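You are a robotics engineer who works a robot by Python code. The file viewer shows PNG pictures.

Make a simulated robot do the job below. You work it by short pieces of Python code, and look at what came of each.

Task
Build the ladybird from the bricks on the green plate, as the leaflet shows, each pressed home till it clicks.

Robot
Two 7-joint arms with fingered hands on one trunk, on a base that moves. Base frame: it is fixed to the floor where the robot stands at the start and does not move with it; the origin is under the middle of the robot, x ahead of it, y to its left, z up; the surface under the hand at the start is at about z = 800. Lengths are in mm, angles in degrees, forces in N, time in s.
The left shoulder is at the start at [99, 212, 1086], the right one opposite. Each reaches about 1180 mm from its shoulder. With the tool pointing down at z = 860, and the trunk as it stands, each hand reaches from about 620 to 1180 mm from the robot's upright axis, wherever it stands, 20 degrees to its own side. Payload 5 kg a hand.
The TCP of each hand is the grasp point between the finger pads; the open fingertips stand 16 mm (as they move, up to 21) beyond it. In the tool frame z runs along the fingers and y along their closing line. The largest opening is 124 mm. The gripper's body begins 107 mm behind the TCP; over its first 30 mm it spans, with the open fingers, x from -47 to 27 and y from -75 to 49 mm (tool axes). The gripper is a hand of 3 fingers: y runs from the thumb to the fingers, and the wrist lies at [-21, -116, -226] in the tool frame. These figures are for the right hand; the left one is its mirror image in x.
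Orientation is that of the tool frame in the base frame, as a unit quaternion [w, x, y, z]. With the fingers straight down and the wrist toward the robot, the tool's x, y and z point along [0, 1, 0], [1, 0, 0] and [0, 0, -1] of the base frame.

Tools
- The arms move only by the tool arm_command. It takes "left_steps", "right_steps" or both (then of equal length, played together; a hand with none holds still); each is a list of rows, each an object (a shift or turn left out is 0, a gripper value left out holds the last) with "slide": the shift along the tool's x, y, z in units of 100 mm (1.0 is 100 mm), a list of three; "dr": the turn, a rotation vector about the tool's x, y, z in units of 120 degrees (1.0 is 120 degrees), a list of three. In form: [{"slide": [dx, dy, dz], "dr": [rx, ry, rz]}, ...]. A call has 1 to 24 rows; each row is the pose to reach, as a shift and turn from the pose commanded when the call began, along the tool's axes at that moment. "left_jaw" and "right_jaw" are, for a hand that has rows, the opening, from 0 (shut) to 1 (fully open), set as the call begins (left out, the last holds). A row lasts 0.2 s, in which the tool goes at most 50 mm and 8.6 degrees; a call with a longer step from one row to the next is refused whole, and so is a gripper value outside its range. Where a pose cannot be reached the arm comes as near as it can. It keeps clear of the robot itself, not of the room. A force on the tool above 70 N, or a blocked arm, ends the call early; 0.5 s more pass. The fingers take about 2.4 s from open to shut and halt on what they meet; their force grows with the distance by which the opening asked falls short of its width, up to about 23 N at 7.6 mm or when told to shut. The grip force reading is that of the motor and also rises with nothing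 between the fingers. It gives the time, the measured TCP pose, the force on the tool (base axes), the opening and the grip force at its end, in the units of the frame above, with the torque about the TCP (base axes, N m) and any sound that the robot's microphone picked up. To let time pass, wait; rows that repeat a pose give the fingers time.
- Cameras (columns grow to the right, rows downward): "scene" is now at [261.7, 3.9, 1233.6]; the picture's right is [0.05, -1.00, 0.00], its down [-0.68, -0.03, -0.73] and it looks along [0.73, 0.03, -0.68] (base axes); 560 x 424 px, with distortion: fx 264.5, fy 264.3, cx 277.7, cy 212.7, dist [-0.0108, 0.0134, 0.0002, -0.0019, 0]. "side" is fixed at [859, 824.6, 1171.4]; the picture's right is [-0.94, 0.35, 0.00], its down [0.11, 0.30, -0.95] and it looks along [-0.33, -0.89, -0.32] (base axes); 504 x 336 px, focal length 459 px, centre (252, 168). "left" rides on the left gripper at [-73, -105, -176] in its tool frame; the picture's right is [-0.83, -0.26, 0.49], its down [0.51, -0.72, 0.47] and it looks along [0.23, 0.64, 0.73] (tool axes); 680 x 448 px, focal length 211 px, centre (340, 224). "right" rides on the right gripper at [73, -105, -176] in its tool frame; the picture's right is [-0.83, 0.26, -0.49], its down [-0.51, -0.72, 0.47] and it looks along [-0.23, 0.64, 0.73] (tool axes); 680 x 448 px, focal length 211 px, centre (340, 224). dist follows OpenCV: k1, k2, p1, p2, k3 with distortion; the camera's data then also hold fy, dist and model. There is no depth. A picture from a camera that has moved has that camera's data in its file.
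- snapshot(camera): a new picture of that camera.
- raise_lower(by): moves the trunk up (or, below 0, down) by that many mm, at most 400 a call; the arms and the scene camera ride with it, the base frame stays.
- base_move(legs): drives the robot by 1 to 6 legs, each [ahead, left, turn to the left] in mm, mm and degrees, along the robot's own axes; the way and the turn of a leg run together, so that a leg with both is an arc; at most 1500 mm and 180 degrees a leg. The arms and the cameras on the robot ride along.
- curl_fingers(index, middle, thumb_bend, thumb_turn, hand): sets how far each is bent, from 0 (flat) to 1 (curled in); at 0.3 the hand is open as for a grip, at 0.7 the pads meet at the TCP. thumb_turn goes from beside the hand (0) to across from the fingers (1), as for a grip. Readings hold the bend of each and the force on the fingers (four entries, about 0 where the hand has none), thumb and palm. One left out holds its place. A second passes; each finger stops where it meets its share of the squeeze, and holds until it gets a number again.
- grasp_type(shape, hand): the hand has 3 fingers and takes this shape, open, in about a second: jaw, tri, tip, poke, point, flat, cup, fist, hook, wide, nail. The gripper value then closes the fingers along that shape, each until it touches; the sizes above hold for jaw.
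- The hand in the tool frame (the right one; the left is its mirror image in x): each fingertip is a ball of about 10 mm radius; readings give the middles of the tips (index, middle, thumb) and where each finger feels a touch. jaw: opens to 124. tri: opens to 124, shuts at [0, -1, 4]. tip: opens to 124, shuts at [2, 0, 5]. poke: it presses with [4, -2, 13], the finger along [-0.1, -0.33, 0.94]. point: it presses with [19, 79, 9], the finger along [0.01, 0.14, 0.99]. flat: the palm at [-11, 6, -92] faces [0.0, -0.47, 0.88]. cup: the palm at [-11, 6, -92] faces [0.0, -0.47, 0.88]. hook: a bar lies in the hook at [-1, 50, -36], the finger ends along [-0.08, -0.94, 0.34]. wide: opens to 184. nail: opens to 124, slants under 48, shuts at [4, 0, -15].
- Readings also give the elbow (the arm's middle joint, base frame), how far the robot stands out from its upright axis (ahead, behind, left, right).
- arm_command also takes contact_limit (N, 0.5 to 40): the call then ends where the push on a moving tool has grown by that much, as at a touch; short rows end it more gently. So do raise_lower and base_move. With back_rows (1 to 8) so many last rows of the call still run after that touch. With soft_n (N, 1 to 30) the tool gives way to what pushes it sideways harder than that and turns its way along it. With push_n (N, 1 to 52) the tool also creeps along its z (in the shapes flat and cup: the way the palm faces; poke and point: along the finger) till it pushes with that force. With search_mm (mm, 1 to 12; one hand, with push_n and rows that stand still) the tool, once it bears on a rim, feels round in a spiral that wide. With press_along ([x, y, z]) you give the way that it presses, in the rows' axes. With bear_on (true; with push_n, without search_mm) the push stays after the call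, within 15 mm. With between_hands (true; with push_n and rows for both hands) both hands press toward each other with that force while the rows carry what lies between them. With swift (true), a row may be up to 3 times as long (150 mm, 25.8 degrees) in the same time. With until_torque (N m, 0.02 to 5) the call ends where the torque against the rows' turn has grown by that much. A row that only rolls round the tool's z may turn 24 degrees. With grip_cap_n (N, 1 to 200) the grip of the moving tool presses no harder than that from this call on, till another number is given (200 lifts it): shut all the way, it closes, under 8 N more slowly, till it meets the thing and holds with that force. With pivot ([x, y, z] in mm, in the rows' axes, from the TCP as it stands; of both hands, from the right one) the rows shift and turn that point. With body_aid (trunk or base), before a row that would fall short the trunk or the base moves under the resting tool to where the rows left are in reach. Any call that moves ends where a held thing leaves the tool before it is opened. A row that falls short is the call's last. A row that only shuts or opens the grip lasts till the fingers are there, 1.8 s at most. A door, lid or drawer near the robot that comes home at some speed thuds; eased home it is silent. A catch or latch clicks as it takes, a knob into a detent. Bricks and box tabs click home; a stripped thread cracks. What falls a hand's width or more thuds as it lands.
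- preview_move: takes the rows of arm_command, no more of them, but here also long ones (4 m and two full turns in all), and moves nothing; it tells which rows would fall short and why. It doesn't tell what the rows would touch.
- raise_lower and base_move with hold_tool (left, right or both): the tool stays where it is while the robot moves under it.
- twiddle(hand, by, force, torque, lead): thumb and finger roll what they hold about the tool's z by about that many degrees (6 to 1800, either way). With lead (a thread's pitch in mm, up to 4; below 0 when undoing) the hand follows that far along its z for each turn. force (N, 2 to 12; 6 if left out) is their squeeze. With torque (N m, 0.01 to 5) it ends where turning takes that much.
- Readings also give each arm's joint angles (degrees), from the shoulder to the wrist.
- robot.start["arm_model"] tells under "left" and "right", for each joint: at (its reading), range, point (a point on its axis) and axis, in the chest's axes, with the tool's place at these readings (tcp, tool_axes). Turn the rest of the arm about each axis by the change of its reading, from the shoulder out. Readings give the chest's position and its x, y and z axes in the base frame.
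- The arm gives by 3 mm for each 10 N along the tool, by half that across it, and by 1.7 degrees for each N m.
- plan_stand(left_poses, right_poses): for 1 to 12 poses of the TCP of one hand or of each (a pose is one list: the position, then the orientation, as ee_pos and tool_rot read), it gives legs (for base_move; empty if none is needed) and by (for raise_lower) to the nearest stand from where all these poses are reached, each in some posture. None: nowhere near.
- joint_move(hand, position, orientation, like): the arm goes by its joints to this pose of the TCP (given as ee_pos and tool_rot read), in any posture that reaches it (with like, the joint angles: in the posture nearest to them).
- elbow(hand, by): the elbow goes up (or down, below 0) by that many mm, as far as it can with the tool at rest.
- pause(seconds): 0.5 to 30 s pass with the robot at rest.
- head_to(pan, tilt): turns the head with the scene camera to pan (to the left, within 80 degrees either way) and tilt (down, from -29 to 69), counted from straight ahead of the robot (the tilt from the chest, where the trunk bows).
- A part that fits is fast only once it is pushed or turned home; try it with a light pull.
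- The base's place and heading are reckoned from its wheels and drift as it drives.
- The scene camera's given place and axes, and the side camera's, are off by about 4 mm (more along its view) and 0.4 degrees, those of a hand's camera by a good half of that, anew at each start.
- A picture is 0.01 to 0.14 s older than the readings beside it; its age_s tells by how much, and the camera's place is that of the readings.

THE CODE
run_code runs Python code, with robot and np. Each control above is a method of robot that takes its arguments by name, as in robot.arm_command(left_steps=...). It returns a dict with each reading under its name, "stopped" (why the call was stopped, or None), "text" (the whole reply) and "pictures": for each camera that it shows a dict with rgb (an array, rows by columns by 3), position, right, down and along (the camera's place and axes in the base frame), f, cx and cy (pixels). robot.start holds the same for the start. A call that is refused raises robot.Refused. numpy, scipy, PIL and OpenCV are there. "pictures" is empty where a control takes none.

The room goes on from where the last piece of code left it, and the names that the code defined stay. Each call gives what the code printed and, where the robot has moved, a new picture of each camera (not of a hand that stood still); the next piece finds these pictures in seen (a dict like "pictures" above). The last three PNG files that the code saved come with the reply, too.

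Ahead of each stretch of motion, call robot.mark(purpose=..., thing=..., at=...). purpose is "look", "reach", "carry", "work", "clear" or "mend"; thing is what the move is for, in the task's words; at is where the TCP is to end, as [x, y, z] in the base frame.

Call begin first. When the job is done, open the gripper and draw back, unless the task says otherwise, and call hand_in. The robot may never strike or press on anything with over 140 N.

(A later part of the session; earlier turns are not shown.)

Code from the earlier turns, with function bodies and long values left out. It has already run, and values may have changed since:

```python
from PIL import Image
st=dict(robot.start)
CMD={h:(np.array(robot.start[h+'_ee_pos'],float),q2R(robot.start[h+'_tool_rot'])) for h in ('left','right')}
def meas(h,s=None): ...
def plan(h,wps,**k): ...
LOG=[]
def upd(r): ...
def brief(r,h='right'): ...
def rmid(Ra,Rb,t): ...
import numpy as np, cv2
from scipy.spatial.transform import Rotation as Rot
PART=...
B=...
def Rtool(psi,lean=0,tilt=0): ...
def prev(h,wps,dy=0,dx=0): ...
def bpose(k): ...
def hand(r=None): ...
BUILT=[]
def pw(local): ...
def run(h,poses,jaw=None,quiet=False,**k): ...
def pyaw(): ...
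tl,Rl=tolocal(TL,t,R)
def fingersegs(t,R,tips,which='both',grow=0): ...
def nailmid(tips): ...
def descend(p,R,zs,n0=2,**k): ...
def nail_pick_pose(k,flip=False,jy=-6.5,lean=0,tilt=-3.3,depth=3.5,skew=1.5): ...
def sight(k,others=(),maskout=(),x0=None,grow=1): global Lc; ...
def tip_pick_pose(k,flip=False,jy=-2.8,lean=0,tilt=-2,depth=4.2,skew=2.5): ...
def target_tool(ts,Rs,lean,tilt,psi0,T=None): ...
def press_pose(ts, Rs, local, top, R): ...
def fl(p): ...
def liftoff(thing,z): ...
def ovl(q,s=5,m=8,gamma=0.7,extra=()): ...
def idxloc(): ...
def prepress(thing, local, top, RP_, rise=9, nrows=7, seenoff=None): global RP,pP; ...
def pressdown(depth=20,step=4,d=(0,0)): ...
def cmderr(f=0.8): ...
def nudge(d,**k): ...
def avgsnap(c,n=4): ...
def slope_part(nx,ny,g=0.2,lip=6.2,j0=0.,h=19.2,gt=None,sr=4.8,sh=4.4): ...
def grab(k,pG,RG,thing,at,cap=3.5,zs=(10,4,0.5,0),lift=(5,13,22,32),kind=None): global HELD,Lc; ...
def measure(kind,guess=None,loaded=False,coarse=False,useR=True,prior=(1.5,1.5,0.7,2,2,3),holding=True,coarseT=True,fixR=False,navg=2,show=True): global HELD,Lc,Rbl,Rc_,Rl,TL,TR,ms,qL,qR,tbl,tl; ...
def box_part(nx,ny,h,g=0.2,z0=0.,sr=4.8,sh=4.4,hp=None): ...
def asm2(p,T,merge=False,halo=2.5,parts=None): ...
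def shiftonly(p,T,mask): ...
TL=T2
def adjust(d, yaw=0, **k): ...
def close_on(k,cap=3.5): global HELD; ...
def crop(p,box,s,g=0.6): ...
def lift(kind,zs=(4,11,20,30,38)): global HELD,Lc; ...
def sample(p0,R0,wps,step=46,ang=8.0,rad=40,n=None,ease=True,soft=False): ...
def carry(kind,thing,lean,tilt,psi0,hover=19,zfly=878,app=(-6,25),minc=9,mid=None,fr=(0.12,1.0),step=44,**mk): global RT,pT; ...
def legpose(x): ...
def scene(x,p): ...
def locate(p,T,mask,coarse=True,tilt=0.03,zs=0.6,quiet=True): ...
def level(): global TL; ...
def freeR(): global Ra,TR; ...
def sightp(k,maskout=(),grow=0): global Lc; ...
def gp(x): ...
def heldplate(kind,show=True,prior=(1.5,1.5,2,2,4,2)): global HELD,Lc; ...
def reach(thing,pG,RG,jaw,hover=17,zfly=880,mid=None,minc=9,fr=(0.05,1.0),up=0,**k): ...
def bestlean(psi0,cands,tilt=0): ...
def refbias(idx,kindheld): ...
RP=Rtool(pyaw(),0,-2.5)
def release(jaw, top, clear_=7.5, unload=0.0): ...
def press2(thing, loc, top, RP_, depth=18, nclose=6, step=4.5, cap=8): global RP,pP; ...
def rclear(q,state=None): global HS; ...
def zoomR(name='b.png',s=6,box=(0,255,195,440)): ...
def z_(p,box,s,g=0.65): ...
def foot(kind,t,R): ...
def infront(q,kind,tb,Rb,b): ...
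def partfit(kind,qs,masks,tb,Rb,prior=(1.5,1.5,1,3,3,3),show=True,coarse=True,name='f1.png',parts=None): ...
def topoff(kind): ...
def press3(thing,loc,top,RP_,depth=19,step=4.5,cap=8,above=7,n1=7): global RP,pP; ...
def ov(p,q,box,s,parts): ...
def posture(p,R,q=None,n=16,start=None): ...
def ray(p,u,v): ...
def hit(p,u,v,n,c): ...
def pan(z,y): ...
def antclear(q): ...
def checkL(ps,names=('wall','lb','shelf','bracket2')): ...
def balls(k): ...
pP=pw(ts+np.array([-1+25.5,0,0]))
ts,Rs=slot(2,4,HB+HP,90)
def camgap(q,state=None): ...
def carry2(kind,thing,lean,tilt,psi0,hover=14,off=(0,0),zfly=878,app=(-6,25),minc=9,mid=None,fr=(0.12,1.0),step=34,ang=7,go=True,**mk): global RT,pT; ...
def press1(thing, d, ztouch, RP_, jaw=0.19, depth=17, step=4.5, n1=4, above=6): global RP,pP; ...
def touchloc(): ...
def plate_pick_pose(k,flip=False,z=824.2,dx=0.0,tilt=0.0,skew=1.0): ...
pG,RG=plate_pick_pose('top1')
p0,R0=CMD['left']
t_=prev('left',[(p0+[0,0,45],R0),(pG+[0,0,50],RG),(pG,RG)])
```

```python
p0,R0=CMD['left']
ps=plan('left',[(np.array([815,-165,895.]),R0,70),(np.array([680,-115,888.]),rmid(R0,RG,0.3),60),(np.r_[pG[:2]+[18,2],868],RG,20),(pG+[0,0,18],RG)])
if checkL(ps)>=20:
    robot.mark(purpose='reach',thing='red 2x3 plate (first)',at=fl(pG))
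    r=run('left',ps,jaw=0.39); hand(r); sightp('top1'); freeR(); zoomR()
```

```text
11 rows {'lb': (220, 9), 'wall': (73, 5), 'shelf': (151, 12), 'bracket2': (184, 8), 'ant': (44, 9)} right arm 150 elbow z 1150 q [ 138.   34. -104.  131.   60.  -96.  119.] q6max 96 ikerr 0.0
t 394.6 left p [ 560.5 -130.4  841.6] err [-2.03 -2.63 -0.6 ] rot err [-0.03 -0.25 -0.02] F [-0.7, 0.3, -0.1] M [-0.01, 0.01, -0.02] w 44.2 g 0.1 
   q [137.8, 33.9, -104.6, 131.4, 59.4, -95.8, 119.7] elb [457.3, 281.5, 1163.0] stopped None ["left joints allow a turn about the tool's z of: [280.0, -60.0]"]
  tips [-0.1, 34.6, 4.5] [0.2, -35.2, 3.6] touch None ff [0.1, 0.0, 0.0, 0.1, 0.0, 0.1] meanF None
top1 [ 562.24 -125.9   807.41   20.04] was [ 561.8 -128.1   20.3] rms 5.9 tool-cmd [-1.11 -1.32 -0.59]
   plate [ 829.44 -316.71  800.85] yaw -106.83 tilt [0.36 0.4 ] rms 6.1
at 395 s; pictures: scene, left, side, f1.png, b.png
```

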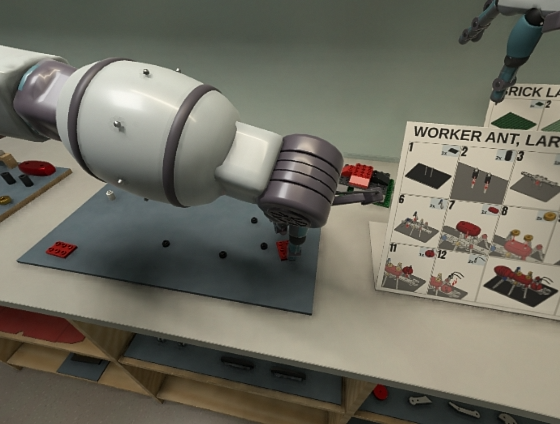

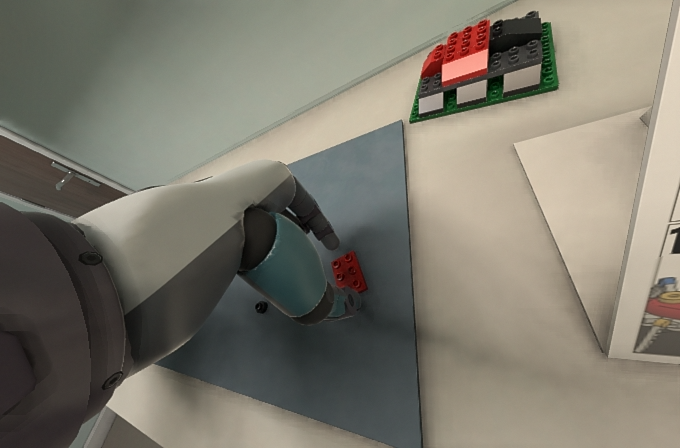

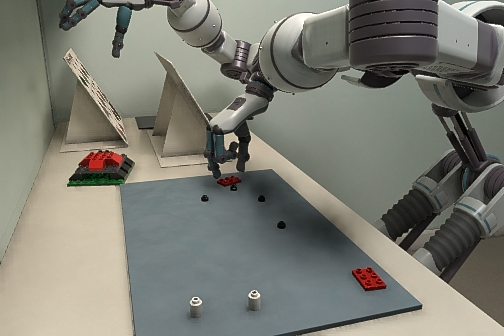

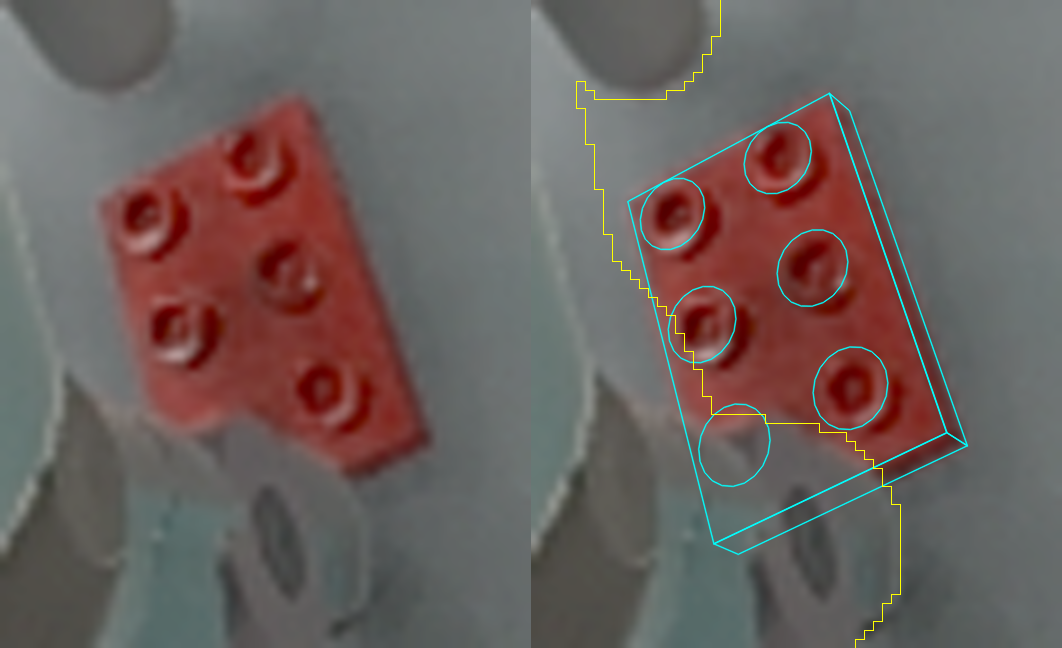

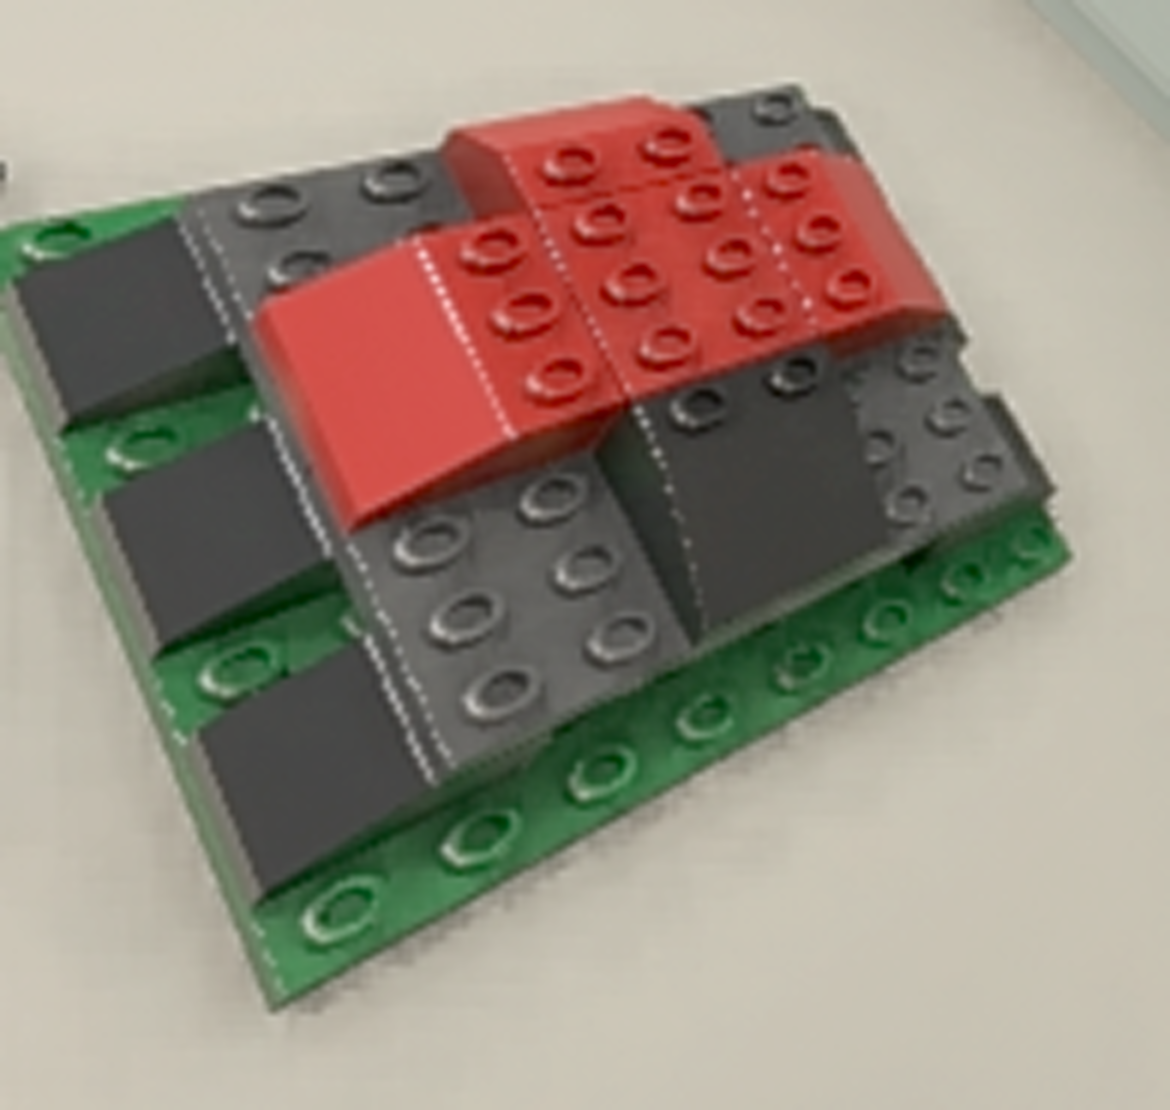

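```python
pG,RG=plate_pick_pose('top1',z=823.7)
e=cmderr(0.9); r=descend(pG-e,RG,(10,4,1,0)); print('vs true target',meas('left')[0]-pG); sightp('top1'); balls('top1')
```

```text
t 395.5 left p [ 563.1 -125.3  825. ] err [-0.89 -0.88  0.77] rot err [ 0.03 -0.16  0.24] F [-0.6, -0.2, 3.8] M [-0.03, -0.01, -0.01] w 44.6 g 0.2 
   q [136.3, 34.2, -105.6, 131.2, 57.3, -95.2, 119.7] elb [460.0, 285.0, 1148.6] stopped None ["left joints allow a turn about the tool's z of: [280.0, -60.0]"]
  tips [-0.1, 34.6, 4.5] [0.2, -35.2, 3.6] touch [[-3.9, 37.1, 16.2], None, [-5.5, -40.3, 17.3]] ff [2.0, 0.0, 0.0, 0.1, 2.0, 0.1] meanF None
  above target [-0.89 -0.88  0.77]
vs true target [0.11 0.31 1.3 ]
top1 [ 562.09 -125.55  807.38   20.54] was [ 562.2 -125.9   20. ] rms 5.9 tool-cmd [-0.73 -0.65  0.45]
  balls in part [array([35.9,  0.4, 13.3]), array([-33.9,  -0.2,  14. ])]
at 396 s; pictures: scene, left, side, f1.png
```

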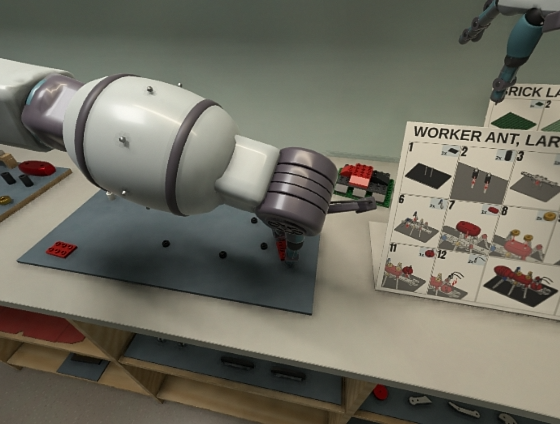

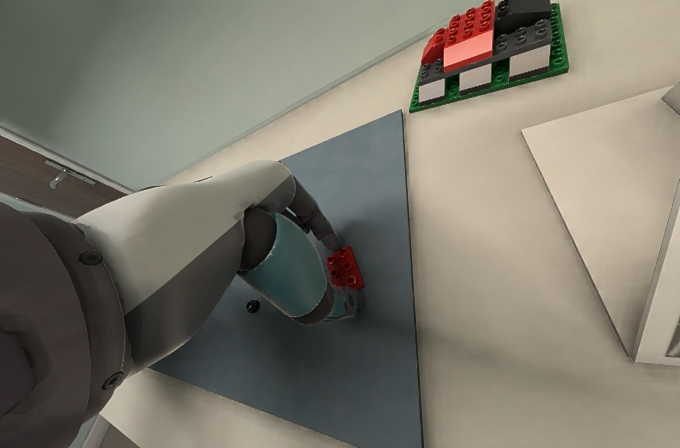

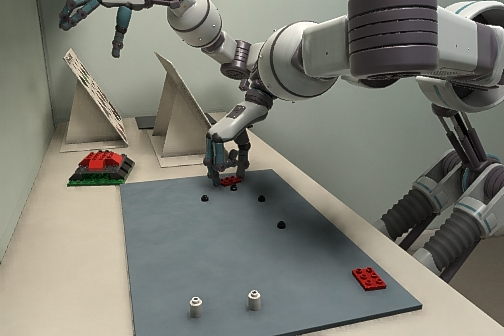

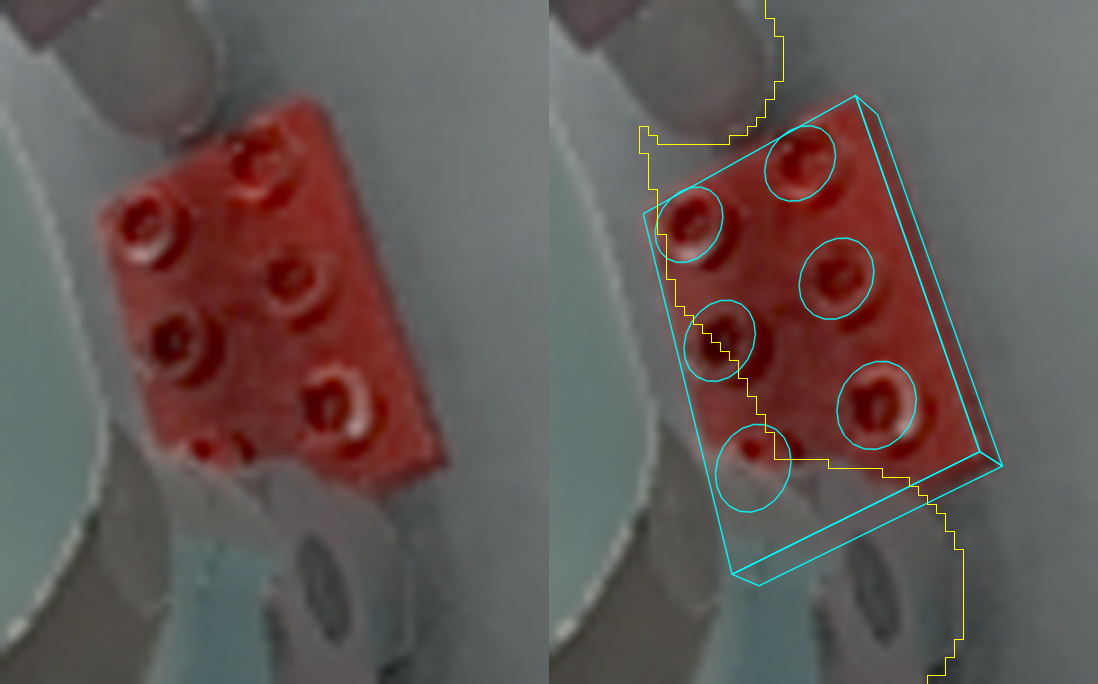

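```python
r,mid=close_on('top1',3.0); balls('top1'); heldplate('top')
```

```text
t 396.2 left p [ 563.  -125.4  825.4] err [-0.99 -0.98  1.17] rot err [ 0.03 -0.16  0.24] F [0.0, -1.5, 5.8] M [0.0, -0.07, 0.0] w 36.5 g 3.8 
   q [136.3, 34.3, -105.6, 131.2, 57.3, -95.2, 119.6] elb [457.4, 285.2, 1144.5] stopped None ["left joints allow a turn about the tool's z of: [280.0, -60.0]"]
  tips [-1.1, 29.8, 4.5] [0.1, -28.6, 3.7] touch [[-2.8, 28.8, 13.4], None, [0.1, -23.3, 11.4]] ff [4.7, 0.0, 0.0, 0.0, 2.7, 0.0] meanF [-0.74, -0.22, 4.16]
held at [ 0.05 -1.19 17.95] tips mid [-0.5  0.6  4.1] apart 58.4
  balls in part [array([31. , -0.7, 13.5]), array([-27.4,  -0.3,  14.2])]
change [ 3.61  0.18 -4.17 -5.36 -4.99 -2.07] rms 6.2 HELD [-1.08  2.23 22.14] tips in part [array([29. , -0.1, 15.2]), array([-29.1,  -2.1,  20.9])]
at 396 s; pictures: scene, left, side, a.png
```

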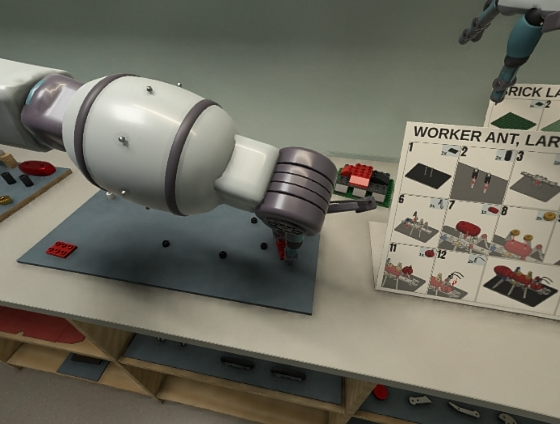

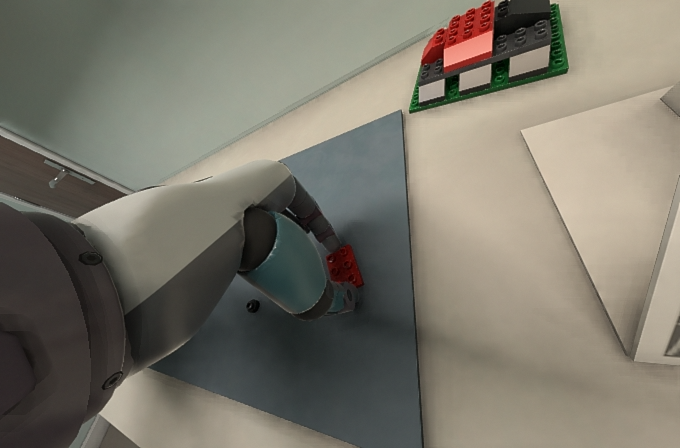

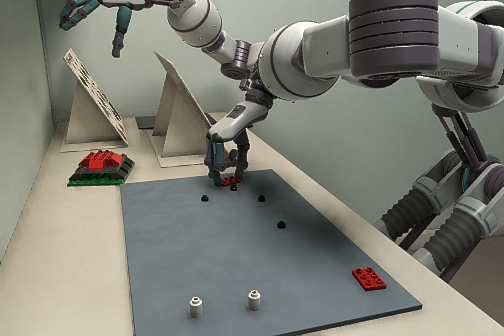

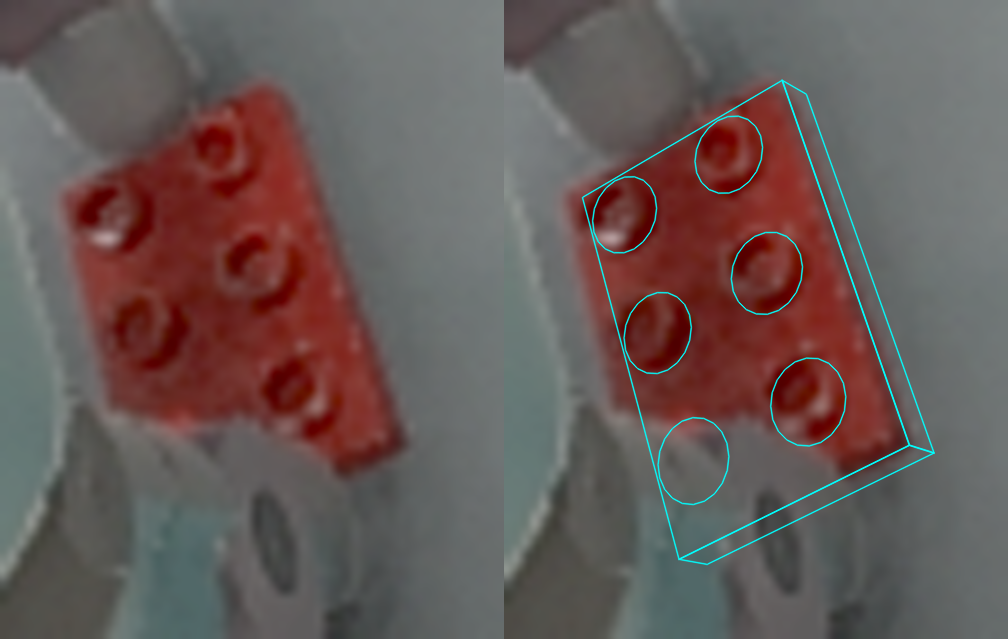

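```python
p0,R0=CMD['left']
r=run('left',[(p0+[0,0,z],R0) for z in (1.2,2.2,2.6,2.6,2.6)]); hand(r); balls('top1')
Image.fromarray(z_(avgsnap('left',2),(305,220,385,320),8)).save('a.png')
```

```text
t 397.4 left p [ 563.7 -125.7  825.5] err [-0.29 -1.28 -1.33] rot err [ 0.03 -0.16  0.24] F [0.0, 0.9, 1.2] M [0.02, 0.01, 0.02] w 38.0 g 2.8 
   q [136.4, 34.3, -105.5, 131.2, 57.5, -95.3, 119.6] elb [455.0, 284.3, 1150.6] stopped None ["left joints allow a turn about the tool's z of: [280.0, -60.0]"]
  tips [-0.5, 29.4, 4.8] [0.2, -28.1, 3.6] touch [[-1.4, 23.6, 10.7], None, [-0.1, -23.4, 11.5]] ff [1.6, 0.0, 0.0, 0.0, 1.4, 0.0] meanF [0.22, 0.17, 1.58]
  balls in part [array([30.9, -0.2, 13.8]), array([-26.6,  -0.3,  14.9])]
at 397 s; pictures: scene, side, a.png
```

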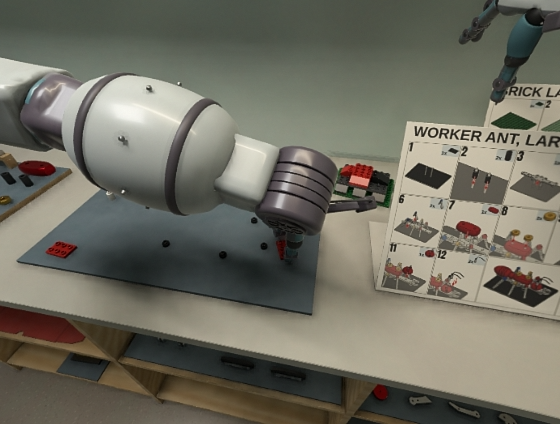

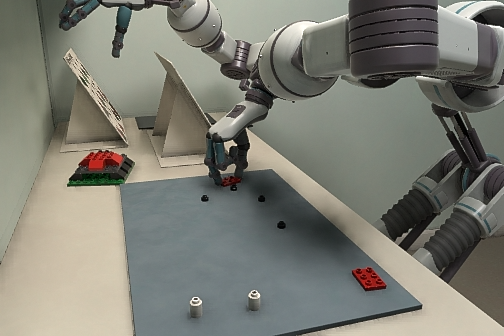

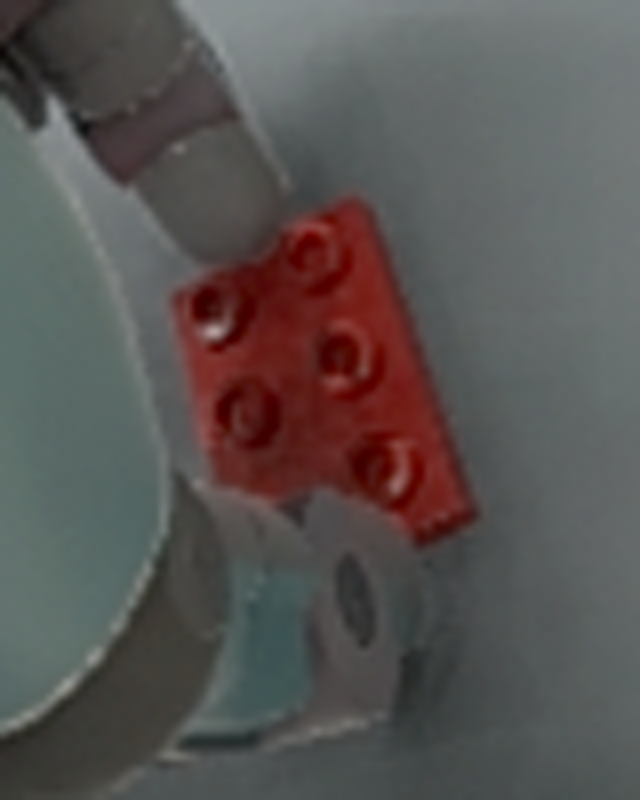

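```python
p0,R0=CMD['left']
r=run('left',[(p0+[0,0,z],R0) for z in (0.8,1.5,1.5,1.5,1.5)]); hand(r); balls('top1')
Image.fromarray(z_(avgsnap('left',2),(305,220,385,320),8)).save('a.png')
```

```text
t 398.9 left p [ 563.3 -125.5  828.6] err [-0.69 -1.08  0.27] rot err [ 0.03 -0.16  0.24] F [0.3, -0.9, 1.6] M [-0.02, -0.02, 0.01] w 33.8 g 3.1 
   q [136.5, 34.3, -105.3, 131.3, 57.6, -95.4, 119.5] elb [456.2, 285.2, 1152.7] stopped None ["left joints allow a turn about the tool's z of: [280.0, -60.0]"]
  tips [-0.7, 26.5, 5.2] [-0.2, -25.5, 2.9] touch [[-0.7, 23.0, 12.7], None, [-0.6, -20.0, 11.0]] ff [1.2, 0.0, 0.0, 0.0, 1.2, 0.1] meanF [0.0, -0.08, 0.97]
  balls in part [array([27.9, -0.4, 16. ]), array([-24.1,  -0.5,  18.2])]
at 399 s; pictures: scene, left, side, a.png
```

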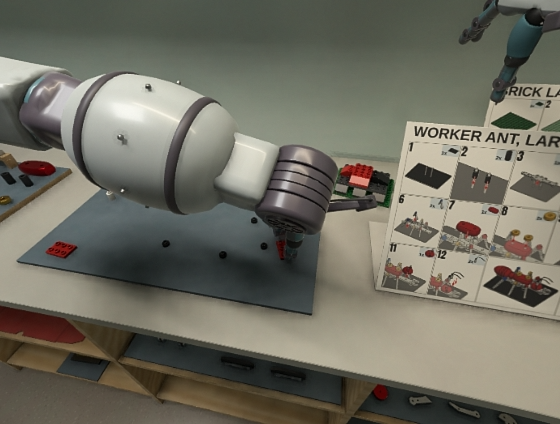

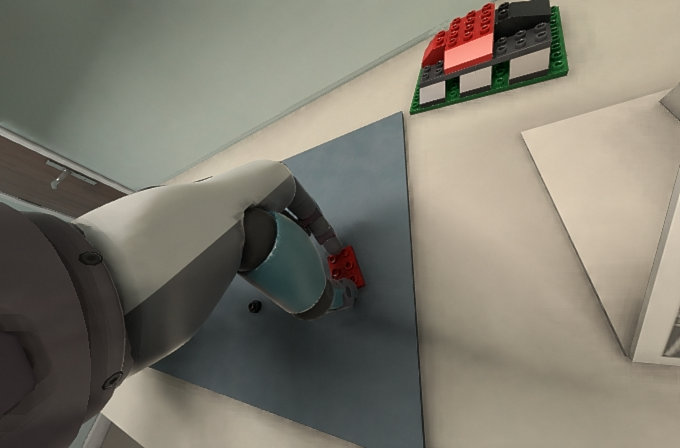

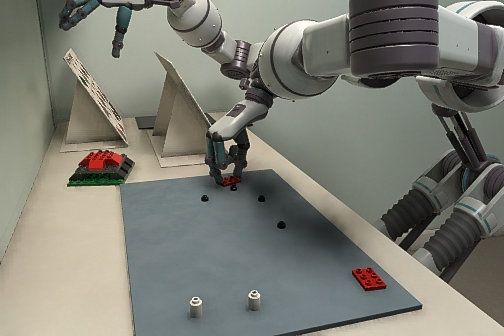

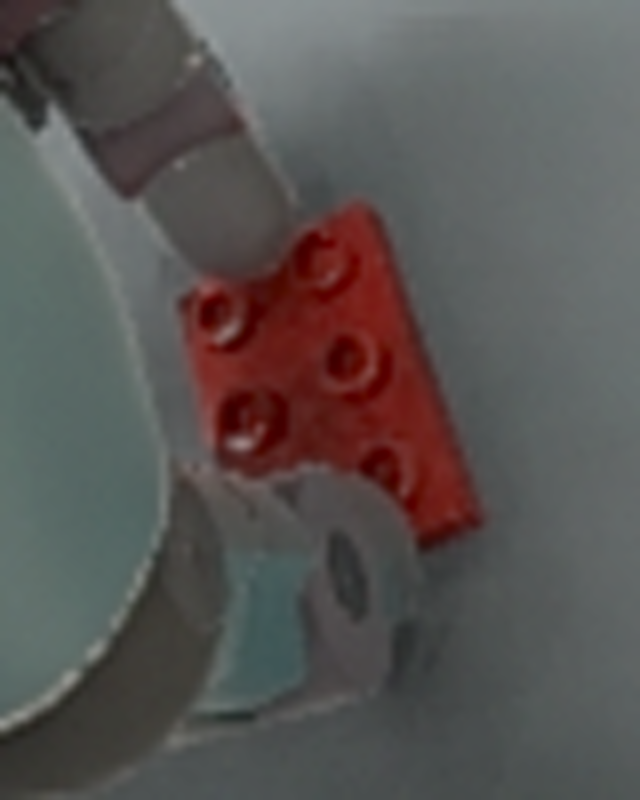

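```python
for r_ in LOG:
    if r_.get('left_shape')=='nail' or (r_.get('left_shape')=='tip' and r_['t']<110):
        t_=np.array(r_['left_fingertips']); print(r_['t'],r_['left_shape'],np.round(r_['left_ee_pos'][2],1),'F',r_['left_contact_force'][2],'w',r_['left_grip_width'],'g',r_['left_grasp_force'],r_['left_bend'],t_[0],t_[2],r_.get('left_touch'),r_['left_finger forces'][0],r_['left_finger forces'][4])
```

```text
10.9 tip 1065.1 F 0.1 w 116.5 g 0.0 [0.31, 0.9, 0.3, 0.97] [ 0.1 71.1  3.4] [ -0.2 -71.9   1.2] None 0.0 0.1
13.5 tip 1066.6 F 0.3 w 116.5 g 0.0 [0.31, 0.93, 0.3, 0.97] [ 0.1 71.1  3.4] [ -0.2 -71.9   1.2] None 0.0 0.0
15.1 tip 1066.5 F 0.7 w 116.5 g 0.1 [0.31, 0.93, 0.3, 0.97] [ 0.1 71.1  3.4] [ -0.2 -71.9   1.2] None 0.0 0.0
18.3 tip 908.7 F -0.3 w 116.5 g 0.0 [0.31, 0.93, 0.3, 0.97] [ 0.1 71.1  3.4] [ -0.2 -71.9   1.2] None 0.1 0.0
21.8 tip 850.0 F 0.0 w 56.1 g 0.1 [0.54, 0.93, 0.49, 1.0] [-0.6 32.8  4.6] [  0.5 -43.2   4.8] None 0.0 0.0
24.4 tip 824.4 F 14.3 w 54.5 g 0.0 [0.52, 0.93, 0.52, 1.0] [ 0.1 37.1  5.1] [  0.  -38.4   2.9] None 0.1 0.1
25.4 tip 829.2 F 0.4 w 54.0 g 0.1 [0.52, 0.93, 0.53, 1.0] [ 0.1 37.1  5.1] [  0.  -38.4   2.9] None 0.1 0.1
27.1 tip 832.7 F 7.6 w 13.8 g 8.2 [0.61, 0.93, 0.64, 1.0] [-1.8 19.3  6.7] [  0.3 -22.8   4.3] [[-1.2, 15.1, 7.2], None, [-0.2, -16.8, 6.1]] 1.8 1.9
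27.6 tip 834.3 F 9.5 w 11.9 g 22.8 [0.69, 0.95, 0.65, 1.0] [-3.1 11.6  3.8] [  2.6 -15.8   2. ] None 0.0 0.1
29.5 tip 858.6 F 0.0 w 50.7 g 0.0 [0.53, 0.93, 0.56, 1.0] [ 0.1 36.1  4.9] [ -0.1 -37.3   3.3] None 0.0 0.1
30.4 nail 858.2 F 0.0 w 123.2 g 0.0 [0.3, 0.93, 0.3, 0.97] [ 0.  69.6  2.3] [ -0.3 -72.    2.5] None 0.1 0.1
32.9 nail 858.2 F -0.1 w 42.5 g 0.1 [0.67, 0.93, 0.48, 1.0] [ -3.4  31.4 -14.7] [ -3.6 -32.3 -16.9] None 0.1 0.0
33.4 nail 858.2 F 0.7 w 42.8 g 0.0 [0.67, 0.93, 0.48, 1.0] [ -3.4  31.4 -14.7] [ -3.6 -32.3 -16.9] None 0.0 0.0
34.3 tip 858.2 F 0.0 w 117.1 g 0.1 [0.31, 0.93, 0.34, 0.97] [-1.2 69.5  3.6] [ -1.2 -70.6   1.5] None 0.0 0.0
36.6 tip 827.5 F 0.4 w 49.4 g 0.0 [0.53, 0.93, 0.54, 1.0] [-0.7 34.   5.4] [ -0.1 -35.9   4.5] None 0.0 0.0
38.1 tip 829.3 F 3.0 w 12.0 g 5.9 [0.62, 0.93, 0.63, 1.0] [-2.2 17.   6.7] [  0.4 -24.9   5.2] None 0.1 0.0
38.6 tip 827.2 F 1.6 w 12.8 g 6.2 [0.65, 0.95, 0.63, 1.0] [-2.8 15.1  6.4] [  0.4 -24.9   5.2] [[-3.0, 12.5, 6.4], None, [-0.3, -19.7, 5.1]] 7.6 7.5
40.2 tip 871.1 F 0.5 w 13.3 g 6.5 [0.64, 1.0, 0.64, 1.0] [-2.4 16.3  6.3] [  1.2 -25.1   3.6] [[-2.1, 11.9, 5.8], None, [0.3, -19.1, 5.0]] 9.0 9.0
43.3 tip 842.6 F -1.0 w 13.3 g 6.1 [0.64, 1.0, 0.64, 1.0] [-2.4 16.3  6.3] [  1.2 -25.1   3.6] [[-1.9, 12.0, 6.4], None, [0.2, -19.2, 4.0]] 9.1 9.0
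45.1 tip 829.0 F 2.0 w 13.3 g 6.0 [0.64, 1.0, 0.65, 1.0] [-2.4 16.3  6.3] [  1.2 -25.1   3.6] [[-2.4, 11.9, 6.4], None, [-0.5, -20.1, 5.1]] 9.2 9.7
46.6 tip 828.8 F 11.9 w 13.1 g 5.8 [0.64, 1.0, 0.65, 1.0] [-2.4 16.3  6.3] [  1.2 -25.1   3.6] [[-2.2, 12.0, 6.4], None, [-1.3, -23.4, 9.2]] 9.6 17.2
47.3 tip 830.6 F 1.5 w 13.1 g 6.0 [0.64, 1.0, 0.64, 1.0] [-2.4 16.3  6.3] [  1.2 -25.1   3.6] [[-2.8, 12.0, 6.3], None, [-1.0, -20.5, 7.2]] 8.8 11.5
49.0 tip 829.4 F -0.1 w 41.3 g 0.1 [0.56, 0.93, 0.56, 1.0] [-0.6 29.6  5.3] [ -0.5 -31.1   3. ] None 0.0 0.0
50.3 tip 855.6 F 0.0 w 41.4 g 0.1 [0.56, 0.93, 0.56, 1.0] [-0.5 29.   5.8] [ -0.5 -31.1   3. ] None 0.1 0.0
53.2 tip 851.6 F -0.1 w 0.2 g 7.7 [0.69, 0.98, 0.7, 1.0] [-3.8  4.9  4.5] [-0.2 -9.   2.8] None 0.0 0.0
55.7 tip 847.9 F 8.4 w 0.2 g 8.3 [0.69, 0.97, 0.7, 1.0] [-3.9  4.   5.1] [ -0.1 -10.5   4.5] [[-6.4, 5.3, 11.0], None, None] 12.7 0.0
57.8 tip 847.7 F 17.2 w 0.2 g 8.0 [0.7, 0.97, 0.7, 1.0] [-3.9  4.   5.1] [  1.4 -12.1   3.7] [[-6.5, 6.2, 13.4], None, None] 21.7 0.0
59.8 tip 846.3 F 31.8 w 0.2 g 7.6 [0.71, 1.0, 0.7, 1.0] [-4.2  3.3  3.9] [  0.7 -11.1   4.3] [[-6.0, 5.0, 12.7], None, None] 41.4 0.0
60.3 tip 846.3 F 32.0 w 0.2 g 7.4 [0.71, 1.0, 0.7, 1.0] [-4.2  3.3  3.9] [  0.7 -11.1   4.3] [[-7.0, 5.5, 12.8], None, None] 41.4 0.0
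61.8 tip 844.0 F -0.5 w 0.2 g 8.5 [0.7, 1.0, 0.7, 1.0] [-3.   5.   5.6] [  1.2 -10.6   4.6] None 0.0 0.0
64.2 tip 824.0 F 23.8 w 0.2 g 8.0 [0.7, 1.0, 0.7, 1.0] [-3.7  4.3  5.3] [  1.2 -10.6   4.6] [[-7.2, 2.5, 7.0], None, None] 32.3 0.0
65.7 tip 869.2 F 0.1 w 0.2 g 8.0 [0.7, 1.0, 0.7, 1.0] [-4.   5.5  4.8] [  1.2 -10.6   4.6] None 0.0 0.0
66.6 nail 869.1 F -0.3 w 114.0 g 0.1 [0.33, 0.94, 0.32, 0.97] [-0.7 64.8  5.4] [ -0.5 -68.5   2.7] None 0.0 0.0
70.0 nail 831.3 F -0.3 w 16.2 g 0.0 [0.73, 0.93, 0.5, 1.0] [ -6.1  18.  -13.7] [ -3.1 -18.1 -16.4] None 0.1 0.1
71.9 nail 824.5 F 4.7 w 16.4 g 0.0 [0.73, 0.93, 0.5, 1.0] [ -5.7  17.1 -15. ] [ -3.1 -18.1 -16.4] [[-6.9, 10.9, -5.9], None, None] 5.1 0.0
74.0 nail 820.5 F 4.3 w 24.3 g 0.1 [0.72, 0.93, 0.5, 1.0] [ -4.6  22.5 -14.7] [ -3.  -21.8 -16.8] [[-7.4, 15.7, -4.4], None, [-9.9, -14.8, -6.8]] 0.5 3.6
75.7 nail 820.8 F 0.6 w 19.8 g 4.7 [0.72, 0.99, 0.5, 1.0] [ -5.   19.9 -14.9] [ -3.4 -19.8 -16.4] [[-3.9, 12.0, -7.6], None, [-2.6, -11.4, -7.4]] 4.0 3.7
78.8 nail 821.9 F 0.7 w 17.4 g 3.7 [0.73, 0.99, 0.5, 1.0] [ -4.9  17.  -15.3] [ -3.3 -18.2 -18.2] None 0.0 0.2
79.3 nail 822.2 F 0.5 w 15.0 g 3.3 [0.73, 0.98, 0.5, 1.0] [ -5.1  16.3 -14.5] [ -2.8 -17.1 -18.3] [[-10.8, 10.0, -5.7], None, [-10.9, -10.0, -7.9]] 0.3 0.4
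82.2 nail 852.7 F 0.2 w 24.0 g 0.1 [0.72, 0.93, 0.5, 1.0] [ -3.6  22.2 -14. ] [ -2.4 -22.2 -17.8] None 0.1 0.0
84.3 nail 818.9 F 0.7 w 24.4 g 0.1 [0.71, 0.93, 0.5, 1.0] [ -4.4  23.2 -13.7] [ -2.8 -23.4 -17.4] None 0.0 0.0
84.8 nail 819.0 F 1.4 w 24.3 g 0.1 [0.71, 0.93, 0.5, 1.0] [ -4.4  23.2 -13.7] [ -2.8 -23.4 -17.4] None 0.2 0.2
85.4 nail 824.1 F -0.4 w 24.1 g 0.1 [0.72, 0.93, 0.5, 1.0] [ -4.4  22.1 -13.5] [ -2.8 -23.4 -17.4] None 0.0 0.0
88.1 nail 824.1 F 0.3 w 0.3 g 6.5 [0.76, 1.0, 0.55, 1.0] [ -7.4   4.4 -15.7] [ -3.7  -7.6 -16.5] None 0.0 0.0
89.4 nail 845.7 F 0.3 w 31.1 g 0.0 [0.71, 0.93, 0.5, 1.0] [ -4.   25.1 -14.7] [ -3.7 -26.6 -15.6] None 0.0 0.1
91.0 nail 816.4 F -0.3 w 31.1 g 0.0 [0.71, 0.93, 0.5, 1.0] [ -4.   25.1 -14.7] [ -3.7 -26.6 -15.6] None 0.1 0.0
92.3 nail 819.2 F 5.7 w 21.0 g 4.8 [0.73, 0.97, 0.5, 1.0] [ -5.5  17.1 -16. ] [ -3.7 -21.1 -17.1] [[-7.8, 12.8, -11.4], None, [-4.9, -13.5, -6.9]] 3.7 1.0
92.8 nail 819.2 F 4.0 w 19.2 g 5.3 [0.74, 0.99, 0.5, 1.0] [ -5.5  17.1 -16. ] [ -3.7 -21.1 -17.1] None 0.0 0.1
94.1 nail 839.6 F 0.2 w 11.3 g 2.9 [0.74, 0.98, 0.5, 1.0] [ -4.1  14.4 -14.7] [ -2.8 -17.  -17.1] [[-7.3, 12.3, -7.0], None, [-7.3, -10.3, -6.3]] 5.5 1.5
95.6 nail 821.8 F 1.2 w 0.0 g 3.8 [0.75, 0.93, 0.54, 1.0] [ -5.8   7.8 -13.7] [ -2.4 -11.7 -16.3] None 0.0 0.1
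96.5 nail 821.7 F 0.5 w 36.4 g 0.1 [0.7, 0.93, 0.5, 1.0] [ -4.2  27.8 -15.3] [ -2.8 -28.9 -15.4] None 0.1 0.0
98.6 nail 825.7 F -0.7 w 37.8 g 0.1 [0.69, 0.93, 0.5, 1.0] [ -4.4  28.8 -13.2] [ -2.1 -30.1 -15.7] None 0.0 0.0
99.5 nail 815.5 F -0.1 w 37.8 g 0.0 [0.69, 0.93, 0.5, 1.0] [ -4.4  28.8 -13.2] [ -2.1 -30.1 -15.7] None 0.0 0.0
100.7 nail 816.4 F 6.0 w 22.8 g 3.2 [0.72, 0.95, 0.5, 1.0] [ -5.2  20.1 -13.8] [ -3.  -24.1 -16.9] [[0.7, 14.2, -7.0], None, [1.8, -16.8, -6.2]] 0.9 0.8
101.9 nail 828.8 F -0.1 w 9.6 g 0.1 [0.74, 0.93, 0.5, 1.0] [ -6.   12.2 -14.2] [ -3.5 -17.9 -17. ] None 0.0 0.0
103.0 nail 857.3 F 0.7 w 35.9 g 0.1 [0.7, 0.93, 0.5, 1.0] [ -4.1  28.2 -13.8] [ -2.4 -29.4 -15.2] None 0.1 0.1
103.9 tip 857.0 F 0.4 w 120.8 g 0.0 [0.3, 0.93, 0.21, 0.97] [ 0.5 70.2  3. ] [ -0.8 -71.2   1.7] None 0.0 0.0
105.6 tip 845.6 F 0.0 w 54.5 g 3.2 [0.52, 0.93, 0.51, 1.0] [ 0.2 35.6  4.9] [  0.3 -37.7   4.9] None 0.0 0.1
106.9 tip 829.0 F 0.4 w 46.3 g 0.0 [0.53, 0.93, 0.56, 1.0] [ 0.1 34.   5. ] [  0.1 -34.4   4.3] None 0.0 0.0
108.2 tip 828.2 F 4.7 w 19.0 g 3.8 [0.62, 0.93, 0.63, 1.0] [-2.1 19.2  6.5] [  0.  -23.    4.7] None 0.0 0.0
109.4 tip 859.4 F -0.9 w 17.7 g 3.3 [0.62, 0.97, 0.63, 1.0] [-2.1 19.2  6.5] [ -0.4 -21.9   4. ] [[-2.4, 15.2, 6.7], None, [-0.1, -17.8, 4.0]] 4.2 4.2
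at 399 s; pictures: none, as the robot has not moved
```

```python
robot.mark(purpose='mend',thing='red 2x3 plate (first)',at=fl(pG+[0,0,14]))
p0,R0=CMD['left']
r=run('left',[(p0+[0,0,z],R0) for z in (0.5,4,10,14)],jaw=0.42); hand(r)
r=upd(robot.grasp_type(shape='nail',hand='left')); brief(r,'left')
r=run('left',[CMD['left']],jaw=0.375); hand(r); print(r['left_bend'])
Image.fromarray(z_(avgsnap('left',2),(280,190,400,340),6)).save('a.png')
```

```text
t 400.6 left p [ 564.1 -125.8  841. ] err [ 0.11 -1.38 -1.33] rot err [-0.13 -0.19  0.15] F [0.6, -0.7, -0.1] M [-0.05, 0.04, 0.04] w 50.8 g 0.0 
   q [137.3, 34.6, -104.1, 131.3, 59.1, -95.9, 118.7] elb [454.8, 287.1, 1156.5] stopped None ["left joints allow a turn about the tool's z of: [280.0, -60.0]"]
  tips [-0.3, 36.5, 5.6] [-0.3, -36.8, 3.6] touch None ff [0.0, 0.1, 0.0, 0.0, 0.0, 0.1] meanF None
t 401.5 left p [ 564.2 -125.7  840.6] err [ 0.21 -1.28 -1.73] rot err [0.   0.   0.15] F [0.6, -0.1, 0.0] M [0.02, 0.0, -0.03] w 116.9 g 0.0 
   q [137.2, 34.5, -104.1, 131.2, 59.1, -95.9, 118.7] elb [454.8, 287.1, 1156.5] stopped None []
t 403.4 left p [ 564.2 -125.7  840.7] err [ 0.21 -1.28 -1.63] rot err [-0.06 -0.09  0.15] F [-0.2, -0.1, -0.9] M [0.02, 0.01, 0.02] w 47.8 g 0.1 
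   q [137.2, 34.5, -104.1, 131.2, 59.1, -95.9, 118.7] elb [454.8, 287.1, 1156.5] stopped None ["left joints allow a turn about the tool's z of: [280.0, -60.0]"]
  tips [-3.1, 33.3, -13.5] [-2.4, -34.4, -16.4] touch None ff [0.0, 0.0, 0.0, 0.0, 0.1, 0.1] meanF [0.09, 0.0, 0.1]
[0.64, 0.93, 0.45, 1.0]
at 403 s; pictures: scene, left, side, a.png
```

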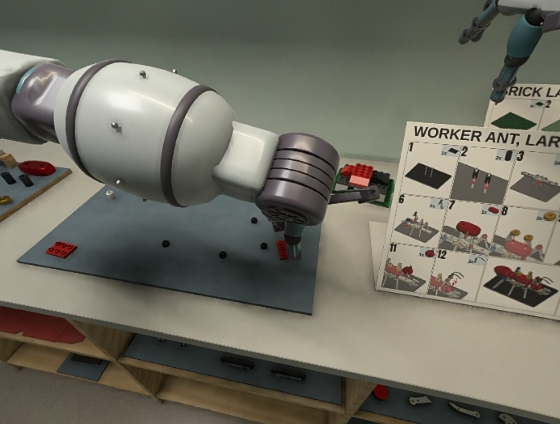

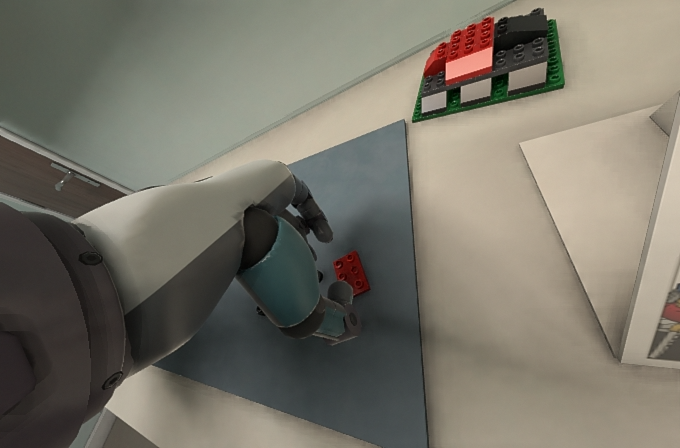

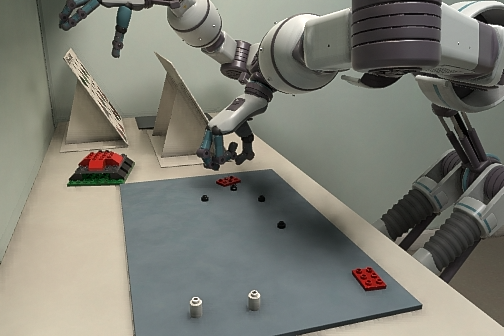

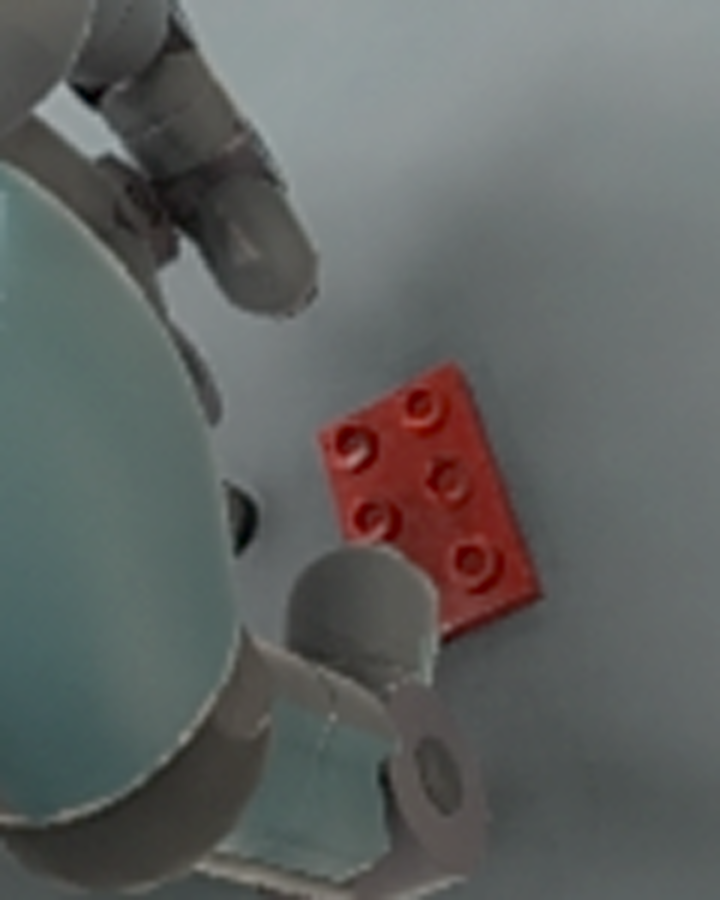

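```python
sightp('top1')
def nail_pose(k,z,flip=False,dx=-3.5,tilt=-0.8,skew=0.0,psi=None):
    t,Rb=bpose(k); R=Rtool((B[k][3]+(180 if flip else 0) if psi is None else psi)+skew,0,tilt); tips=np.array(st['left_fingertips'])
    p=t-R@np.array([dx,0.5*(tips[0,1]+tips[2,1]),-5]); p[2]=z; return p,R
pG,RG=nail_pose('top1',802.0)
e=cmderr(0.8); ps=[(pG-e+[0,0,z],RG) for z in (28,18,12)]
if checkL(ps+[(pG,RG)])>15:
    r=run('left',ps); hand(r); sightp('top1'); balls('top1')
```

```text
top1 [ 564.2  -125.41  807.18   20.08] was [ 562.1 -125.6   20.5] rms 5.9 tool-cmd [ 0.05 -0.98 -1.29]
4 rows {'lb': (294, 9), 'wall': (376, 5), 'shelf': (196, 12), 'bracket2': (363, 5), 'ant': (92, 9)} right arm 233 elbow z 1134 q [ 134.   35. -107.  132.   53.  -94.  120.] q6max 95 ikerr 0.2
t 404.3 left p [ 563.  -122.3  811.2] err [-0.54 -1.17 -3.84] rot err [-0.17 -0.3  -0.03] F [-0.2, -0.6, 0.9] M [0.01, 0.02, -0.01] w 47.4 g 0.1 
   q [135.7, 34.7, -106.9, 131.9, 54.5, -94.5, 119.4] elb [457.6, 288.1, 1140.2] stopped None ["left joints allow a turn about the tool's z of: [280.0, -60.0]"]
  tips [-3.1, 33.3, -13.5] [-2.8, -33.8, -16.3] touch None ff [0.0, 0.0, 0.1, 0.1, 0.1, 0.0] meanF None
top1 [ 563.53 -125.58  806.57   20.06] was [ 564.2 -125.4   20.1] rms 5.3 tool-cmd [-0.41 -1.18 -3.35]
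  balls in part [array([33.8,  0.1, 18.8]), array([-33.4,   0.5,  20.4])]
at 404 s; pictures: scene, left, side, f1.png
```

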